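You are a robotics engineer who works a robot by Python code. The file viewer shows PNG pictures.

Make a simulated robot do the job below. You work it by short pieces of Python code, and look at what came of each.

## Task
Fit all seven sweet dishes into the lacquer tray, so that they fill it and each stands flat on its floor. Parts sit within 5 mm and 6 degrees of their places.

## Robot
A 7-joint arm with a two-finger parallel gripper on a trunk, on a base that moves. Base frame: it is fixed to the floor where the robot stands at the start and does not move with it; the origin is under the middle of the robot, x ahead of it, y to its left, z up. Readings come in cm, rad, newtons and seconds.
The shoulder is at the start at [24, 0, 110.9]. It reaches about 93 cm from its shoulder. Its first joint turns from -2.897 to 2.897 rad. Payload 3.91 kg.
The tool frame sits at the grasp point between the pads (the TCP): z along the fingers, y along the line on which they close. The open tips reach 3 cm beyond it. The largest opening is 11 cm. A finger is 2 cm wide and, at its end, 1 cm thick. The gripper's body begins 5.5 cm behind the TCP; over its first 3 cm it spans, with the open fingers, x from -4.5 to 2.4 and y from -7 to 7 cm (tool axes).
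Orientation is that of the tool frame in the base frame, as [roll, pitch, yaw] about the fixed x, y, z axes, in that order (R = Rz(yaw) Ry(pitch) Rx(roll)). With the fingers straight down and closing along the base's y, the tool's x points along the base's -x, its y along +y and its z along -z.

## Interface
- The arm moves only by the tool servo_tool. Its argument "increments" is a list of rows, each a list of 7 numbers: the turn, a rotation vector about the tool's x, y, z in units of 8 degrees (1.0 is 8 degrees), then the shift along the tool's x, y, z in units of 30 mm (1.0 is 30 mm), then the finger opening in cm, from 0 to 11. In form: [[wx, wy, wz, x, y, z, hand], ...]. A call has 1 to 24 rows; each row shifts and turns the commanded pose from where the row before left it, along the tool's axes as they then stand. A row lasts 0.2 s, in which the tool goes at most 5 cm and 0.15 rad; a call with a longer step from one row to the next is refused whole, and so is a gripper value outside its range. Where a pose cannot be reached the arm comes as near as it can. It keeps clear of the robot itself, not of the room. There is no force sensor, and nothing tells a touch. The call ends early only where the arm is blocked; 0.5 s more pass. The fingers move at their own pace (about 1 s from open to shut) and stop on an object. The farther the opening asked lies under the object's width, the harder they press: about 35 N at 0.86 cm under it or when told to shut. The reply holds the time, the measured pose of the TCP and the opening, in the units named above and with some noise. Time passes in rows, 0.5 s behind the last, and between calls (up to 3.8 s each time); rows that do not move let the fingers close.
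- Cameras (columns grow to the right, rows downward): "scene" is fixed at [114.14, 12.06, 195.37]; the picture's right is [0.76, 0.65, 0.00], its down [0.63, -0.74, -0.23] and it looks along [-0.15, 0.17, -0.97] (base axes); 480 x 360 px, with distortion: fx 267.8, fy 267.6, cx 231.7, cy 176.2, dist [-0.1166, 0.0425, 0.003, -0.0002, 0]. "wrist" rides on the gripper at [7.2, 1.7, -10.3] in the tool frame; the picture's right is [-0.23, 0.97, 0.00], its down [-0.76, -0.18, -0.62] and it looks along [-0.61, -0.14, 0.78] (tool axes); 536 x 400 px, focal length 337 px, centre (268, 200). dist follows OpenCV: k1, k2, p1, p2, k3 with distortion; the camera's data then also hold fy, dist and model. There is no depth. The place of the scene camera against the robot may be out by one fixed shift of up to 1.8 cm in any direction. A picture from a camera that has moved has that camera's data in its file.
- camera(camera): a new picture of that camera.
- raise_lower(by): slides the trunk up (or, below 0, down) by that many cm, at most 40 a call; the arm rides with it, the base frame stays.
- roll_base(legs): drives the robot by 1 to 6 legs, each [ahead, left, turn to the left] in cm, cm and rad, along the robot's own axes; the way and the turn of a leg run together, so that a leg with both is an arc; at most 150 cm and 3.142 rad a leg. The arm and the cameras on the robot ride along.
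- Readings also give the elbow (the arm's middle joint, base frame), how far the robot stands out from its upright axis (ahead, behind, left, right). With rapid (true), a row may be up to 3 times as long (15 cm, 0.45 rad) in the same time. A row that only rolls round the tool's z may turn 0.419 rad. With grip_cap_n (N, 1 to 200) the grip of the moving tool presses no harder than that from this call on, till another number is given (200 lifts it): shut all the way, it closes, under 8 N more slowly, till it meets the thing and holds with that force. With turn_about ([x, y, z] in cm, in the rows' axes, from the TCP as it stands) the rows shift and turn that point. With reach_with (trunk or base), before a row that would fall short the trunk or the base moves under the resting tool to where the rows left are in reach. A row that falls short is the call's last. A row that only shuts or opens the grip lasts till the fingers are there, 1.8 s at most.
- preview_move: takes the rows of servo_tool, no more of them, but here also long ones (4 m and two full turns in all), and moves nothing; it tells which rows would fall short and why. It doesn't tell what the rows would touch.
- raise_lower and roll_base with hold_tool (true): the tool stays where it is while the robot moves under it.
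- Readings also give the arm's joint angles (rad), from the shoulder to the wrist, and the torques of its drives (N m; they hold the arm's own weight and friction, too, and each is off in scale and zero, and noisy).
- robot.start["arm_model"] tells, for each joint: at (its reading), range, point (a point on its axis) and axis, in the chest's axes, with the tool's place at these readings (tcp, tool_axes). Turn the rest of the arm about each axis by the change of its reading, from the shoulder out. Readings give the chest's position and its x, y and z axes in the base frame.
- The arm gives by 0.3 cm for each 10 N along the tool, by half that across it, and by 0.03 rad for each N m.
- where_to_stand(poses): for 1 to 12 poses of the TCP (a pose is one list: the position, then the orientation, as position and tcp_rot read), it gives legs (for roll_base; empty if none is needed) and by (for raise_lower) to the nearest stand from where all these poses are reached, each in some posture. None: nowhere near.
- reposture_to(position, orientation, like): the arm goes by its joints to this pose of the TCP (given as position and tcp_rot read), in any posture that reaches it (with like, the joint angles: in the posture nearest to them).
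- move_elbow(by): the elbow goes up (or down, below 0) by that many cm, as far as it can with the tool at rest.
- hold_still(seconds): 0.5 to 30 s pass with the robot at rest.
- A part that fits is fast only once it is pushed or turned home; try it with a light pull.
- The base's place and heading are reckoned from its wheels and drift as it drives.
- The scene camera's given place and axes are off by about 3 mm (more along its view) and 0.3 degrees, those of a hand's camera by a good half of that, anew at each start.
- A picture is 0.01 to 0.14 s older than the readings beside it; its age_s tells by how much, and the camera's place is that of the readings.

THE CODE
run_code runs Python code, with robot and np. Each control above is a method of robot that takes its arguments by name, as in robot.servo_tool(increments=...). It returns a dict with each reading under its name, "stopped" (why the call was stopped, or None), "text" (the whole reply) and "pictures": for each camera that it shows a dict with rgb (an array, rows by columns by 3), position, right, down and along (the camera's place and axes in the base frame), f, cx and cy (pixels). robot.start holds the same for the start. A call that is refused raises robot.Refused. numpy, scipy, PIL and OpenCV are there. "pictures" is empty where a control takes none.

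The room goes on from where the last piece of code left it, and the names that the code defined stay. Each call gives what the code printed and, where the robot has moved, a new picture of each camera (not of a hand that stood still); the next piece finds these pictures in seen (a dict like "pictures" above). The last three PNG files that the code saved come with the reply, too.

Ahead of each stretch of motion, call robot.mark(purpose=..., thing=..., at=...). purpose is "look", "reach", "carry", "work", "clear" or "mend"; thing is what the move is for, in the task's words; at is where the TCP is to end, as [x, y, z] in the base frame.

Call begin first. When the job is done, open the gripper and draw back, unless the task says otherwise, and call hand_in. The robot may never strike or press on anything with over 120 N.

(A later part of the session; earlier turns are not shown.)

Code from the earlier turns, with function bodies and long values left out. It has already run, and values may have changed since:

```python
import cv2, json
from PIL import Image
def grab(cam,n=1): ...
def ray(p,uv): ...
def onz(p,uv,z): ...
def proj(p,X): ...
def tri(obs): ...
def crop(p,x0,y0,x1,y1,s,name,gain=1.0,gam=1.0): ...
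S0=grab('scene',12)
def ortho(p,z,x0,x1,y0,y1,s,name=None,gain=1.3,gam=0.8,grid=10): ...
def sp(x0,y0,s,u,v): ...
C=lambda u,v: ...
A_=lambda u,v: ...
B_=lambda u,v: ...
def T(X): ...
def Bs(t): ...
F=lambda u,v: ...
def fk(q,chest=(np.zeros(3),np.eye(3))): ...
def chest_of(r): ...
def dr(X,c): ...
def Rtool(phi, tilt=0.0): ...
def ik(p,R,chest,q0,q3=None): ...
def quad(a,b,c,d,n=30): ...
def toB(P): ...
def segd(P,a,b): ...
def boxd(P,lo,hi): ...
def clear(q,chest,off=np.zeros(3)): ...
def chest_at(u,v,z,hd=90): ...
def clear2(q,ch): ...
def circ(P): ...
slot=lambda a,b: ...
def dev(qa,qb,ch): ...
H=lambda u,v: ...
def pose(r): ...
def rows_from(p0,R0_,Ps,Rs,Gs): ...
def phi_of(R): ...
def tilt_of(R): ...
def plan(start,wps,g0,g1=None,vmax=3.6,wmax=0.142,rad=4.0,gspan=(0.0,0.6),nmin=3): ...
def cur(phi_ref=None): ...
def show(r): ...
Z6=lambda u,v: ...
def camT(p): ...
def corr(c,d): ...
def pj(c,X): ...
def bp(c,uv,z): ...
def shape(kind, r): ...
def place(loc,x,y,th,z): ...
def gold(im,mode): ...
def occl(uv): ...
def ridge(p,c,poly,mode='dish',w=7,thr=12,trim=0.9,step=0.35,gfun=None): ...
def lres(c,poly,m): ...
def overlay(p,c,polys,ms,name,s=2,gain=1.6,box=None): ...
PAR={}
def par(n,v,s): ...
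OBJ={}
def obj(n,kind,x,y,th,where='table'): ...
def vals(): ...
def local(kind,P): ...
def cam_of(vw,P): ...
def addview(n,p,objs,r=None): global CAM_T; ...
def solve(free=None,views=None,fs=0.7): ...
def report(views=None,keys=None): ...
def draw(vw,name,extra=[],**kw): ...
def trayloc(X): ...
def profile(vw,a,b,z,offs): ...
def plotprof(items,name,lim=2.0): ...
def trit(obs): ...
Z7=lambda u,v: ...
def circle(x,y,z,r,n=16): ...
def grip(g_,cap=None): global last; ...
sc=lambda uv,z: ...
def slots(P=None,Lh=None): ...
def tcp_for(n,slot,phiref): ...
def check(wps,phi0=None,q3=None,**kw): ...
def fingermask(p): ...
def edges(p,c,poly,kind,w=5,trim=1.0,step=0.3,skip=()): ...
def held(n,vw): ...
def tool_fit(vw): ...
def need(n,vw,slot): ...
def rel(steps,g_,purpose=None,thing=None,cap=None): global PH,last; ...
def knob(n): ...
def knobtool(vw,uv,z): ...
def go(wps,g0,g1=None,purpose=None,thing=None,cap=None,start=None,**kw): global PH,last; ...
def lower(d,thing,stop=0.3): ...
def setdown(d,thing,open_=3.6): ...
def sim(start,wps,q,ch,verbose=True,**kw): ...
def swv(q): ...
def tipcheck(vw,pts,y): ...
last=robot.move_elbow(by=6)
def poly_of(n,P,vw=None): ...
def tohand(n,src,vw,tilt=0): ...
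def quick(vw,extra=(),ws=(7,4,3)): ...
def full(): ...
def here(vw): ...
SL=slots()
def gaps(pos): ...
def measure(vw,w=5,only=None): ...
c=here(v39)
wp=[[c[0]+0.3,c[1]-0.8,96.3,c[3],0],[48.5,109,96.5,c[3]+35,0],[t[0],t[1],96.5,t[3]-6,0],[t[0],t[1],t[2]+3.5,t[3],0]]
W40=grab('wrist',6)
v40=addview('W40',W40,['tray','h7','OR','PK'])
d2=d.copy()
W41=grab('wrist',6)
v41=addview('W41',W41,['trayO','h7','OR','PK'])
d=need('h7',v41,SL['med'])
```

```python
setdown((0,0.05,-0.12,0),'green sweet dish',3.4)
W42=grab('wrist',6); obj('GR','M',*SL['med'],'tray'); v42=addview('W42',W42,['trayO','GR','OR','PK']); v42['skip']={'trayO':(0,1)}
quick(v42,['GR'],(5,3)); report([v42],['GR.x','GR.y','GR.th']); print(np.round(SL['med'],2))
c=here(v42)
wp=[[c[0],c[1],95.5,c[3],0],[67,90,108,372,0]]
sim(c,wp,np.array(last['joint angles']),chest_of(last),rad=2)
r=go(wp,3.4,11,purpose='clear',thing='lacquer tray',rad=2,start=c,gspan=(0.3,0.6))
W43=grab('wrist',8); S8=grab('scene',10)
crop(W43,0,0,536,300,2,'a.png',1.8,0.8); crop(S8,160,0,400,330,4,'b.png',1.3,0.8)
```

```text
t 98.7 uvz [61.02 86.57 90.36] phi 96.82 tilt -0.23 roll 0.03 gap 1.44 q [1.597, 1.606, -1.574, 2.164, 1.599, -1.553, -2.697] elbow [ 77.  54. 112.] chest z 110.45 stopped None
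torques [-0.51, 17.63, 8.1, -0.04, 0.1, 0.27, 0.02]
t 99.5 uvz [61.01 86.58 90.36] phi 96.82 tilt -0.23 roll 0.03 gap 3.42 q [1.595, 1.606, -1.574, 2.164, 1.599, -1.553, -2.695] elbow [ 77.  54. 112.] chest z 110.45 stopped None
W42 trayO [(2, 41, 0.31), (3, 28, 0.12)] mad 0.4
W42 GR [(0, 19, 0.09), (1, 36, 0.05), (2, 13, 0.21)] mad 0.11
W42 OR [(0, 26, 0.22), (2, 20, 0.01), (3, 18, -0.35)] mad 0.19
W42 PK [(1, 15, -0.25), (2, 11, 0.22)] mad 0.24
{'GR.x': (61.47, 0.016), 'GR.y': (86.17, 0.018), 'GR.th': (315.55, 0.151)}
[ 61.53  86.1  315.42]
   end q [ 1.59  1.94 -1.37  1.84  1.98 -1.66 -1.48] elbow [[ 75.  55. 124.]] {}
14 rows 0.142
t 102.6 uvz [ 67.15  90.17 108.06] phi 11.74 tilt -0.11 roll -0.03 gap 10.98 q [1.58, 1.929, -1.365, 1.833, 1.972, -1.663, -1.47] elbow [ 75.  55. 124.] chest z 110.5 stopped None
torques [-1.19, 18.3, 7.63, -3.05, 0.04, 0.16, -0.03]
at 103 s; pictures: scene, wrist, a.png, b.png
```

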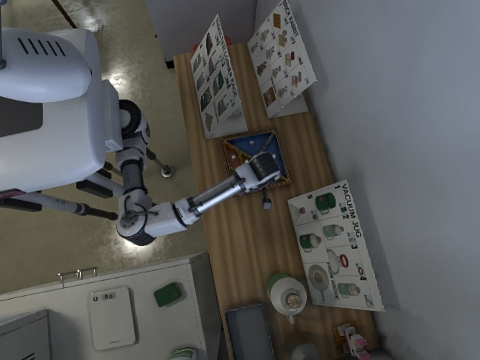

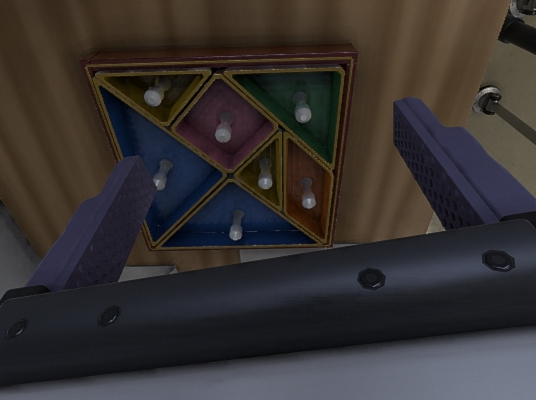

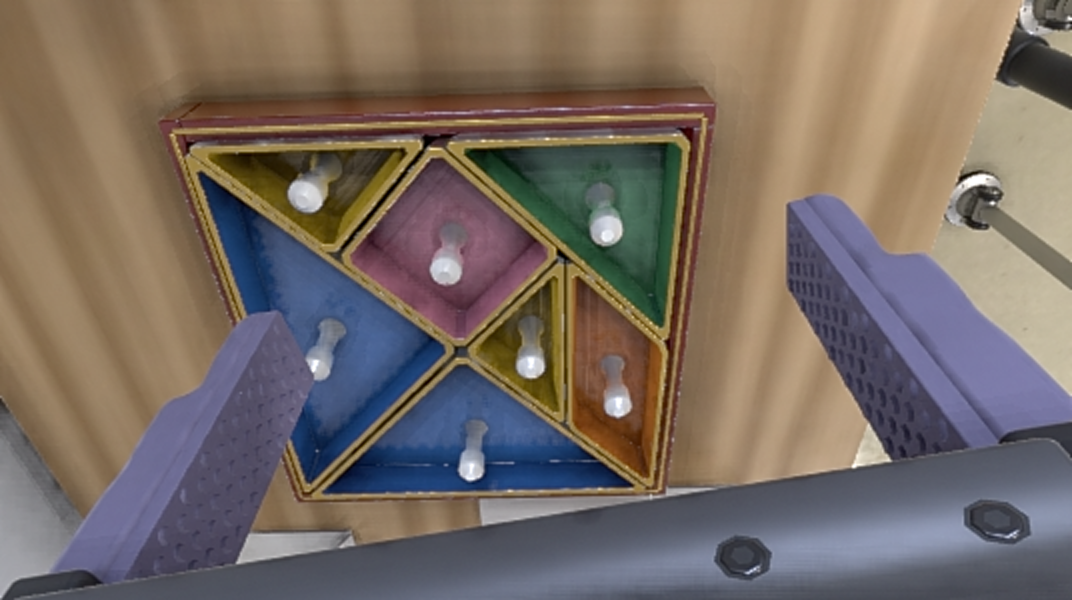

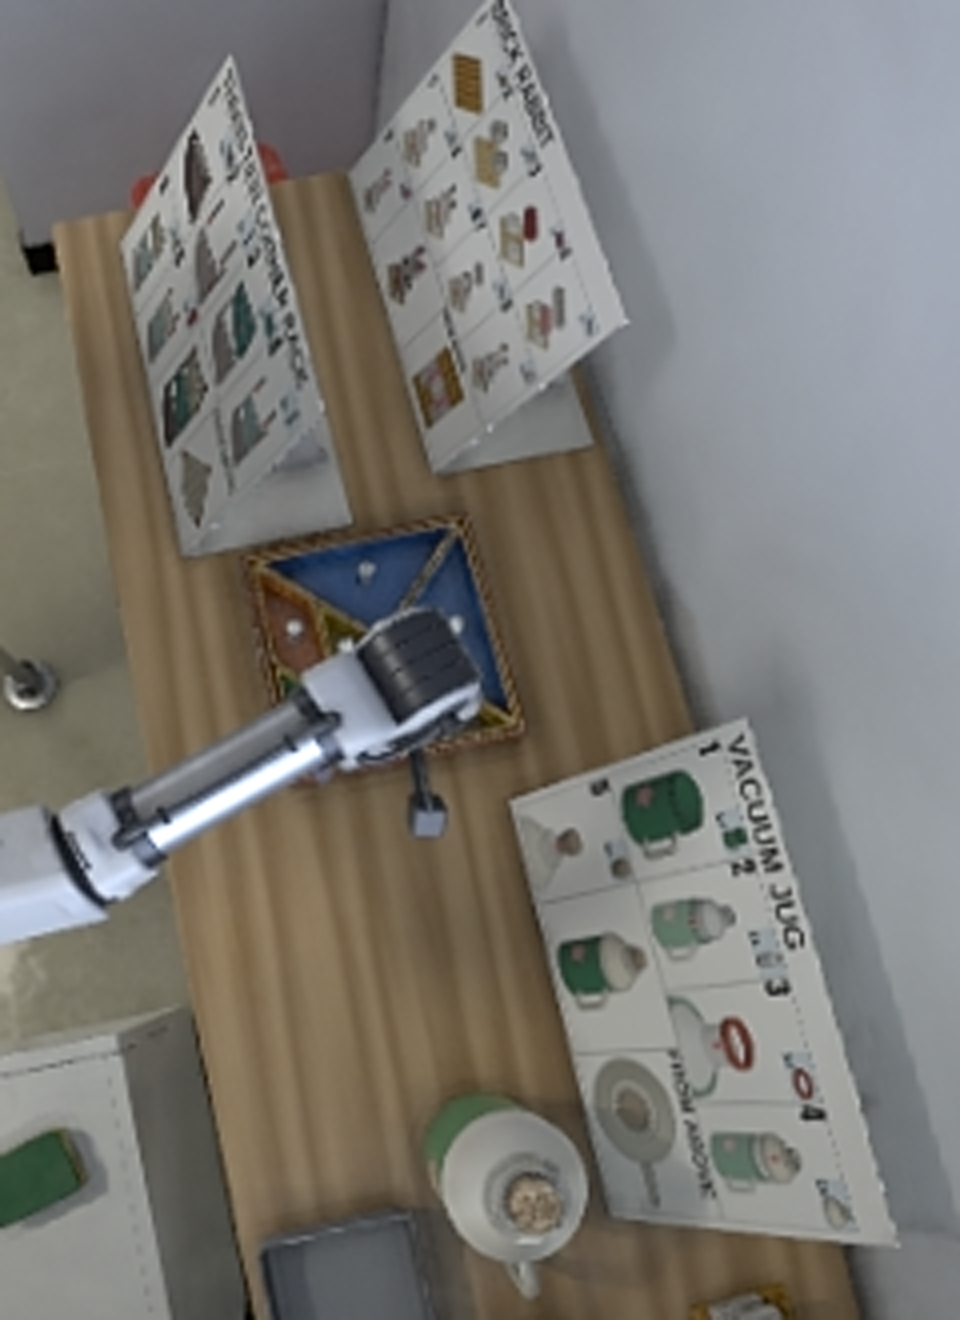

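```python
P=vals(); names={'B1b':'top','B2':'left','Y1':'inner','OR':'par','PK':'sq','Y2':'edge','GR':'med'}
for n in names: obj(n+'f',OBJ[n]['kind'],*[P[n+'.'+k] for k in ('x','y','th')],'tray')
v43=addview('W43',W43,['tray']+[n+'f' for n in names]); v43['skip']={'tray':(0,1)}
v43['objs'].append('trayO'); v43['skip']['trayO']=(2,3)
for n in names:
    for k in 'xy': PAR[n+'f.'+k][2]=0.2
quick(v43,[n+'f' for n in names],(3,2,2)); report([v43],['tray.x']); P=vals(); SL=slots()
for n,s_ in names.items():
    f=np.array([P[n+'f.'+k] for k in ('x','y','th')]); o=np.array([P[n+'.'+k] for k in ('x','y','th')])
    print(n,'off slot (mm,mm,deg)',((f-SL[s_])*[10,10,1]).round(1),'vs close view',((f-o)*[10,10,1]).round(1))
draw(v43,'a.png',s=4,box=(70,35,370,260),gain=2)
a=S0['rgb'];b=S8['rgb']; df=np.abs(a*(b.mean()/a.mean())-b).mean(2)
Image.fromarray(cv2.resize(np.clip(df*6,0,255).astype(np.uint8),None,fx=2.5,fy=2.5)).save('b.png')
```

```text
W43 tray [(2, 74, 0.03), (3, 75, -0.02)] mad 0.04
W43 B1bf [(0, 44, -0.08), (1, 31, -0.26), (2, 44, -0.12)] mad 0.12
W43 B2f [(0, 44, -0.16), (1, 59, -0.42), (2, 44, -0.23)] mad 0.28
W43 Y1f [(0, 17, 0.18), (1, 26, 0.33), (2, 17, 0.17)] mad 0.21
W43 ORf [(0, 29, -0.06), (1, 18, -0.09), (2, 29, -0.05), (3, 18, -0.07)] mad 0.08
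W43 PKf [(0, 19, -0.09), (1, 19, -0.09), (2, 19, -0.08), (3, 19, -0.05)] mad 0.08
W43 Y2f [(0, 17, 0.17), (1, 26, 0.13), (2, 17, 0.19)] mad 0.17
W43 GRf [(0, 28, -0.13), (1, 42, -0.14), (2, 28, -0.17)] mad 0.16
W43 trayO [(0, 39, 0.18), (1, 46, 0.17)] mad 0.18
{'tray.x': (53.22, 0.028)}
B1b off slot (mm,mm,deg) [2.  0.5 0.2] vs close view [ 0.1  0.4 -0.1]
B2 off slot (mm,mm,deg) [ 0.5  0.4 -0.1] vs close view [ 0.1  0.1 -0.2]
Y1 off slot (mm,mm,deg) [ 0.2 -0.2 -0.1] vs close view [ 0.5 -0.6 -0.2]
OR off slot (mm,mm,deg) [0.3 0.3 0. ] vs close view [ 0.   0.3 -0. ]
PK off slot (mm,mm,deg) [0.2 0.4 0.2] vs close view [0.3 0.4 0. ]
Y2 off slot (mm,mm,deg) [0.7 1.1 0.1] vs close view [-0.1  0.5 -0.1]
GR off slot (mm,mm,deg) [-0.4  0.7  0.1] vs close view [ 0.3 -0.  -0.1]
at 103 s; pictures: a.png, b.png
```

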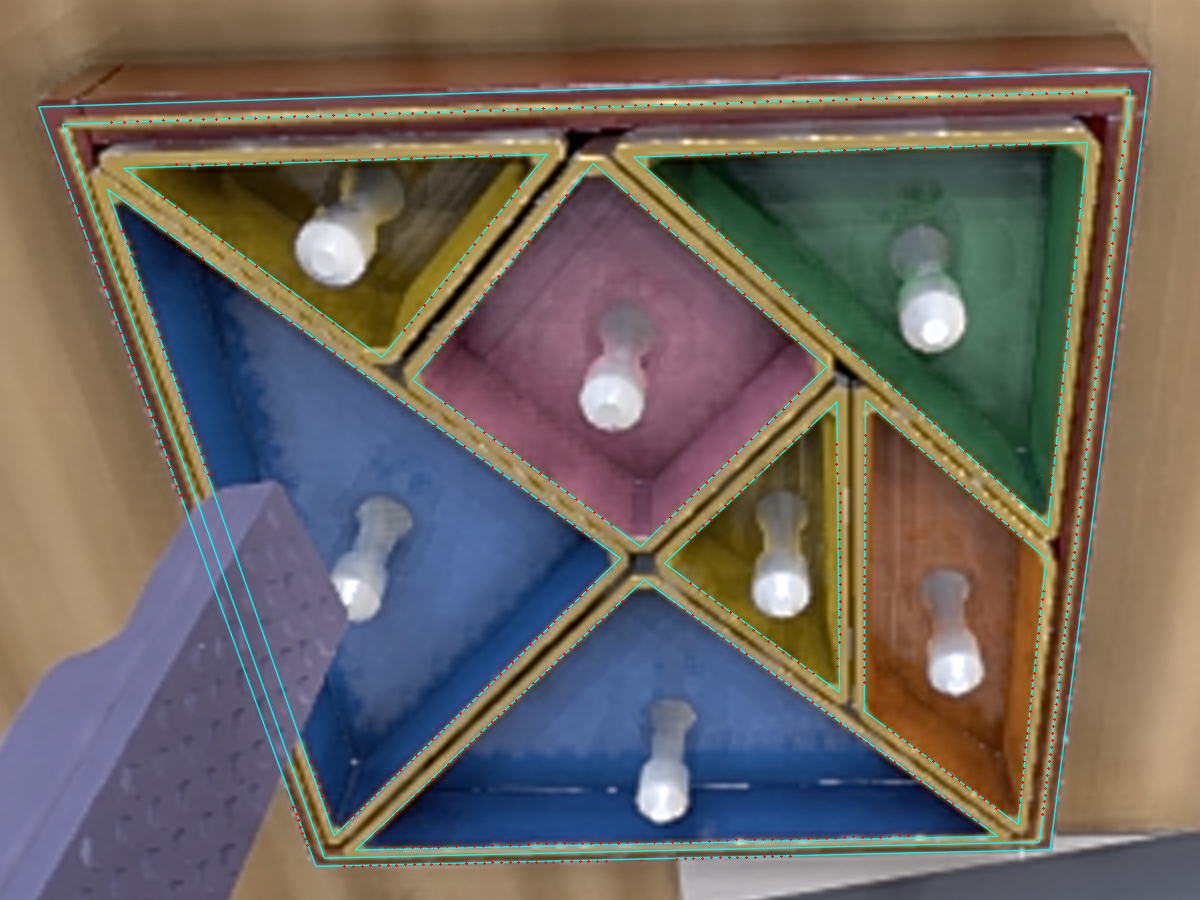

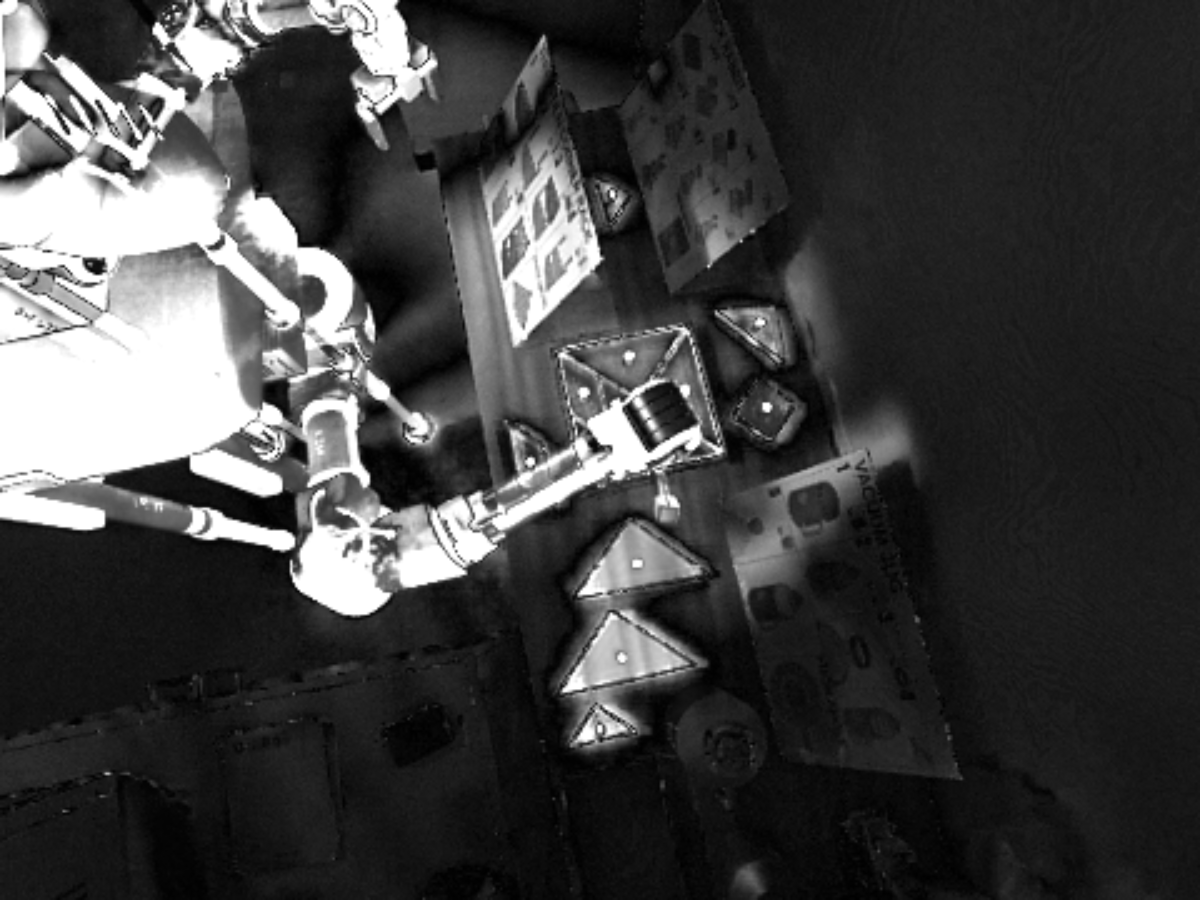

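Request:
hand_in()

```text
Handed in.
```

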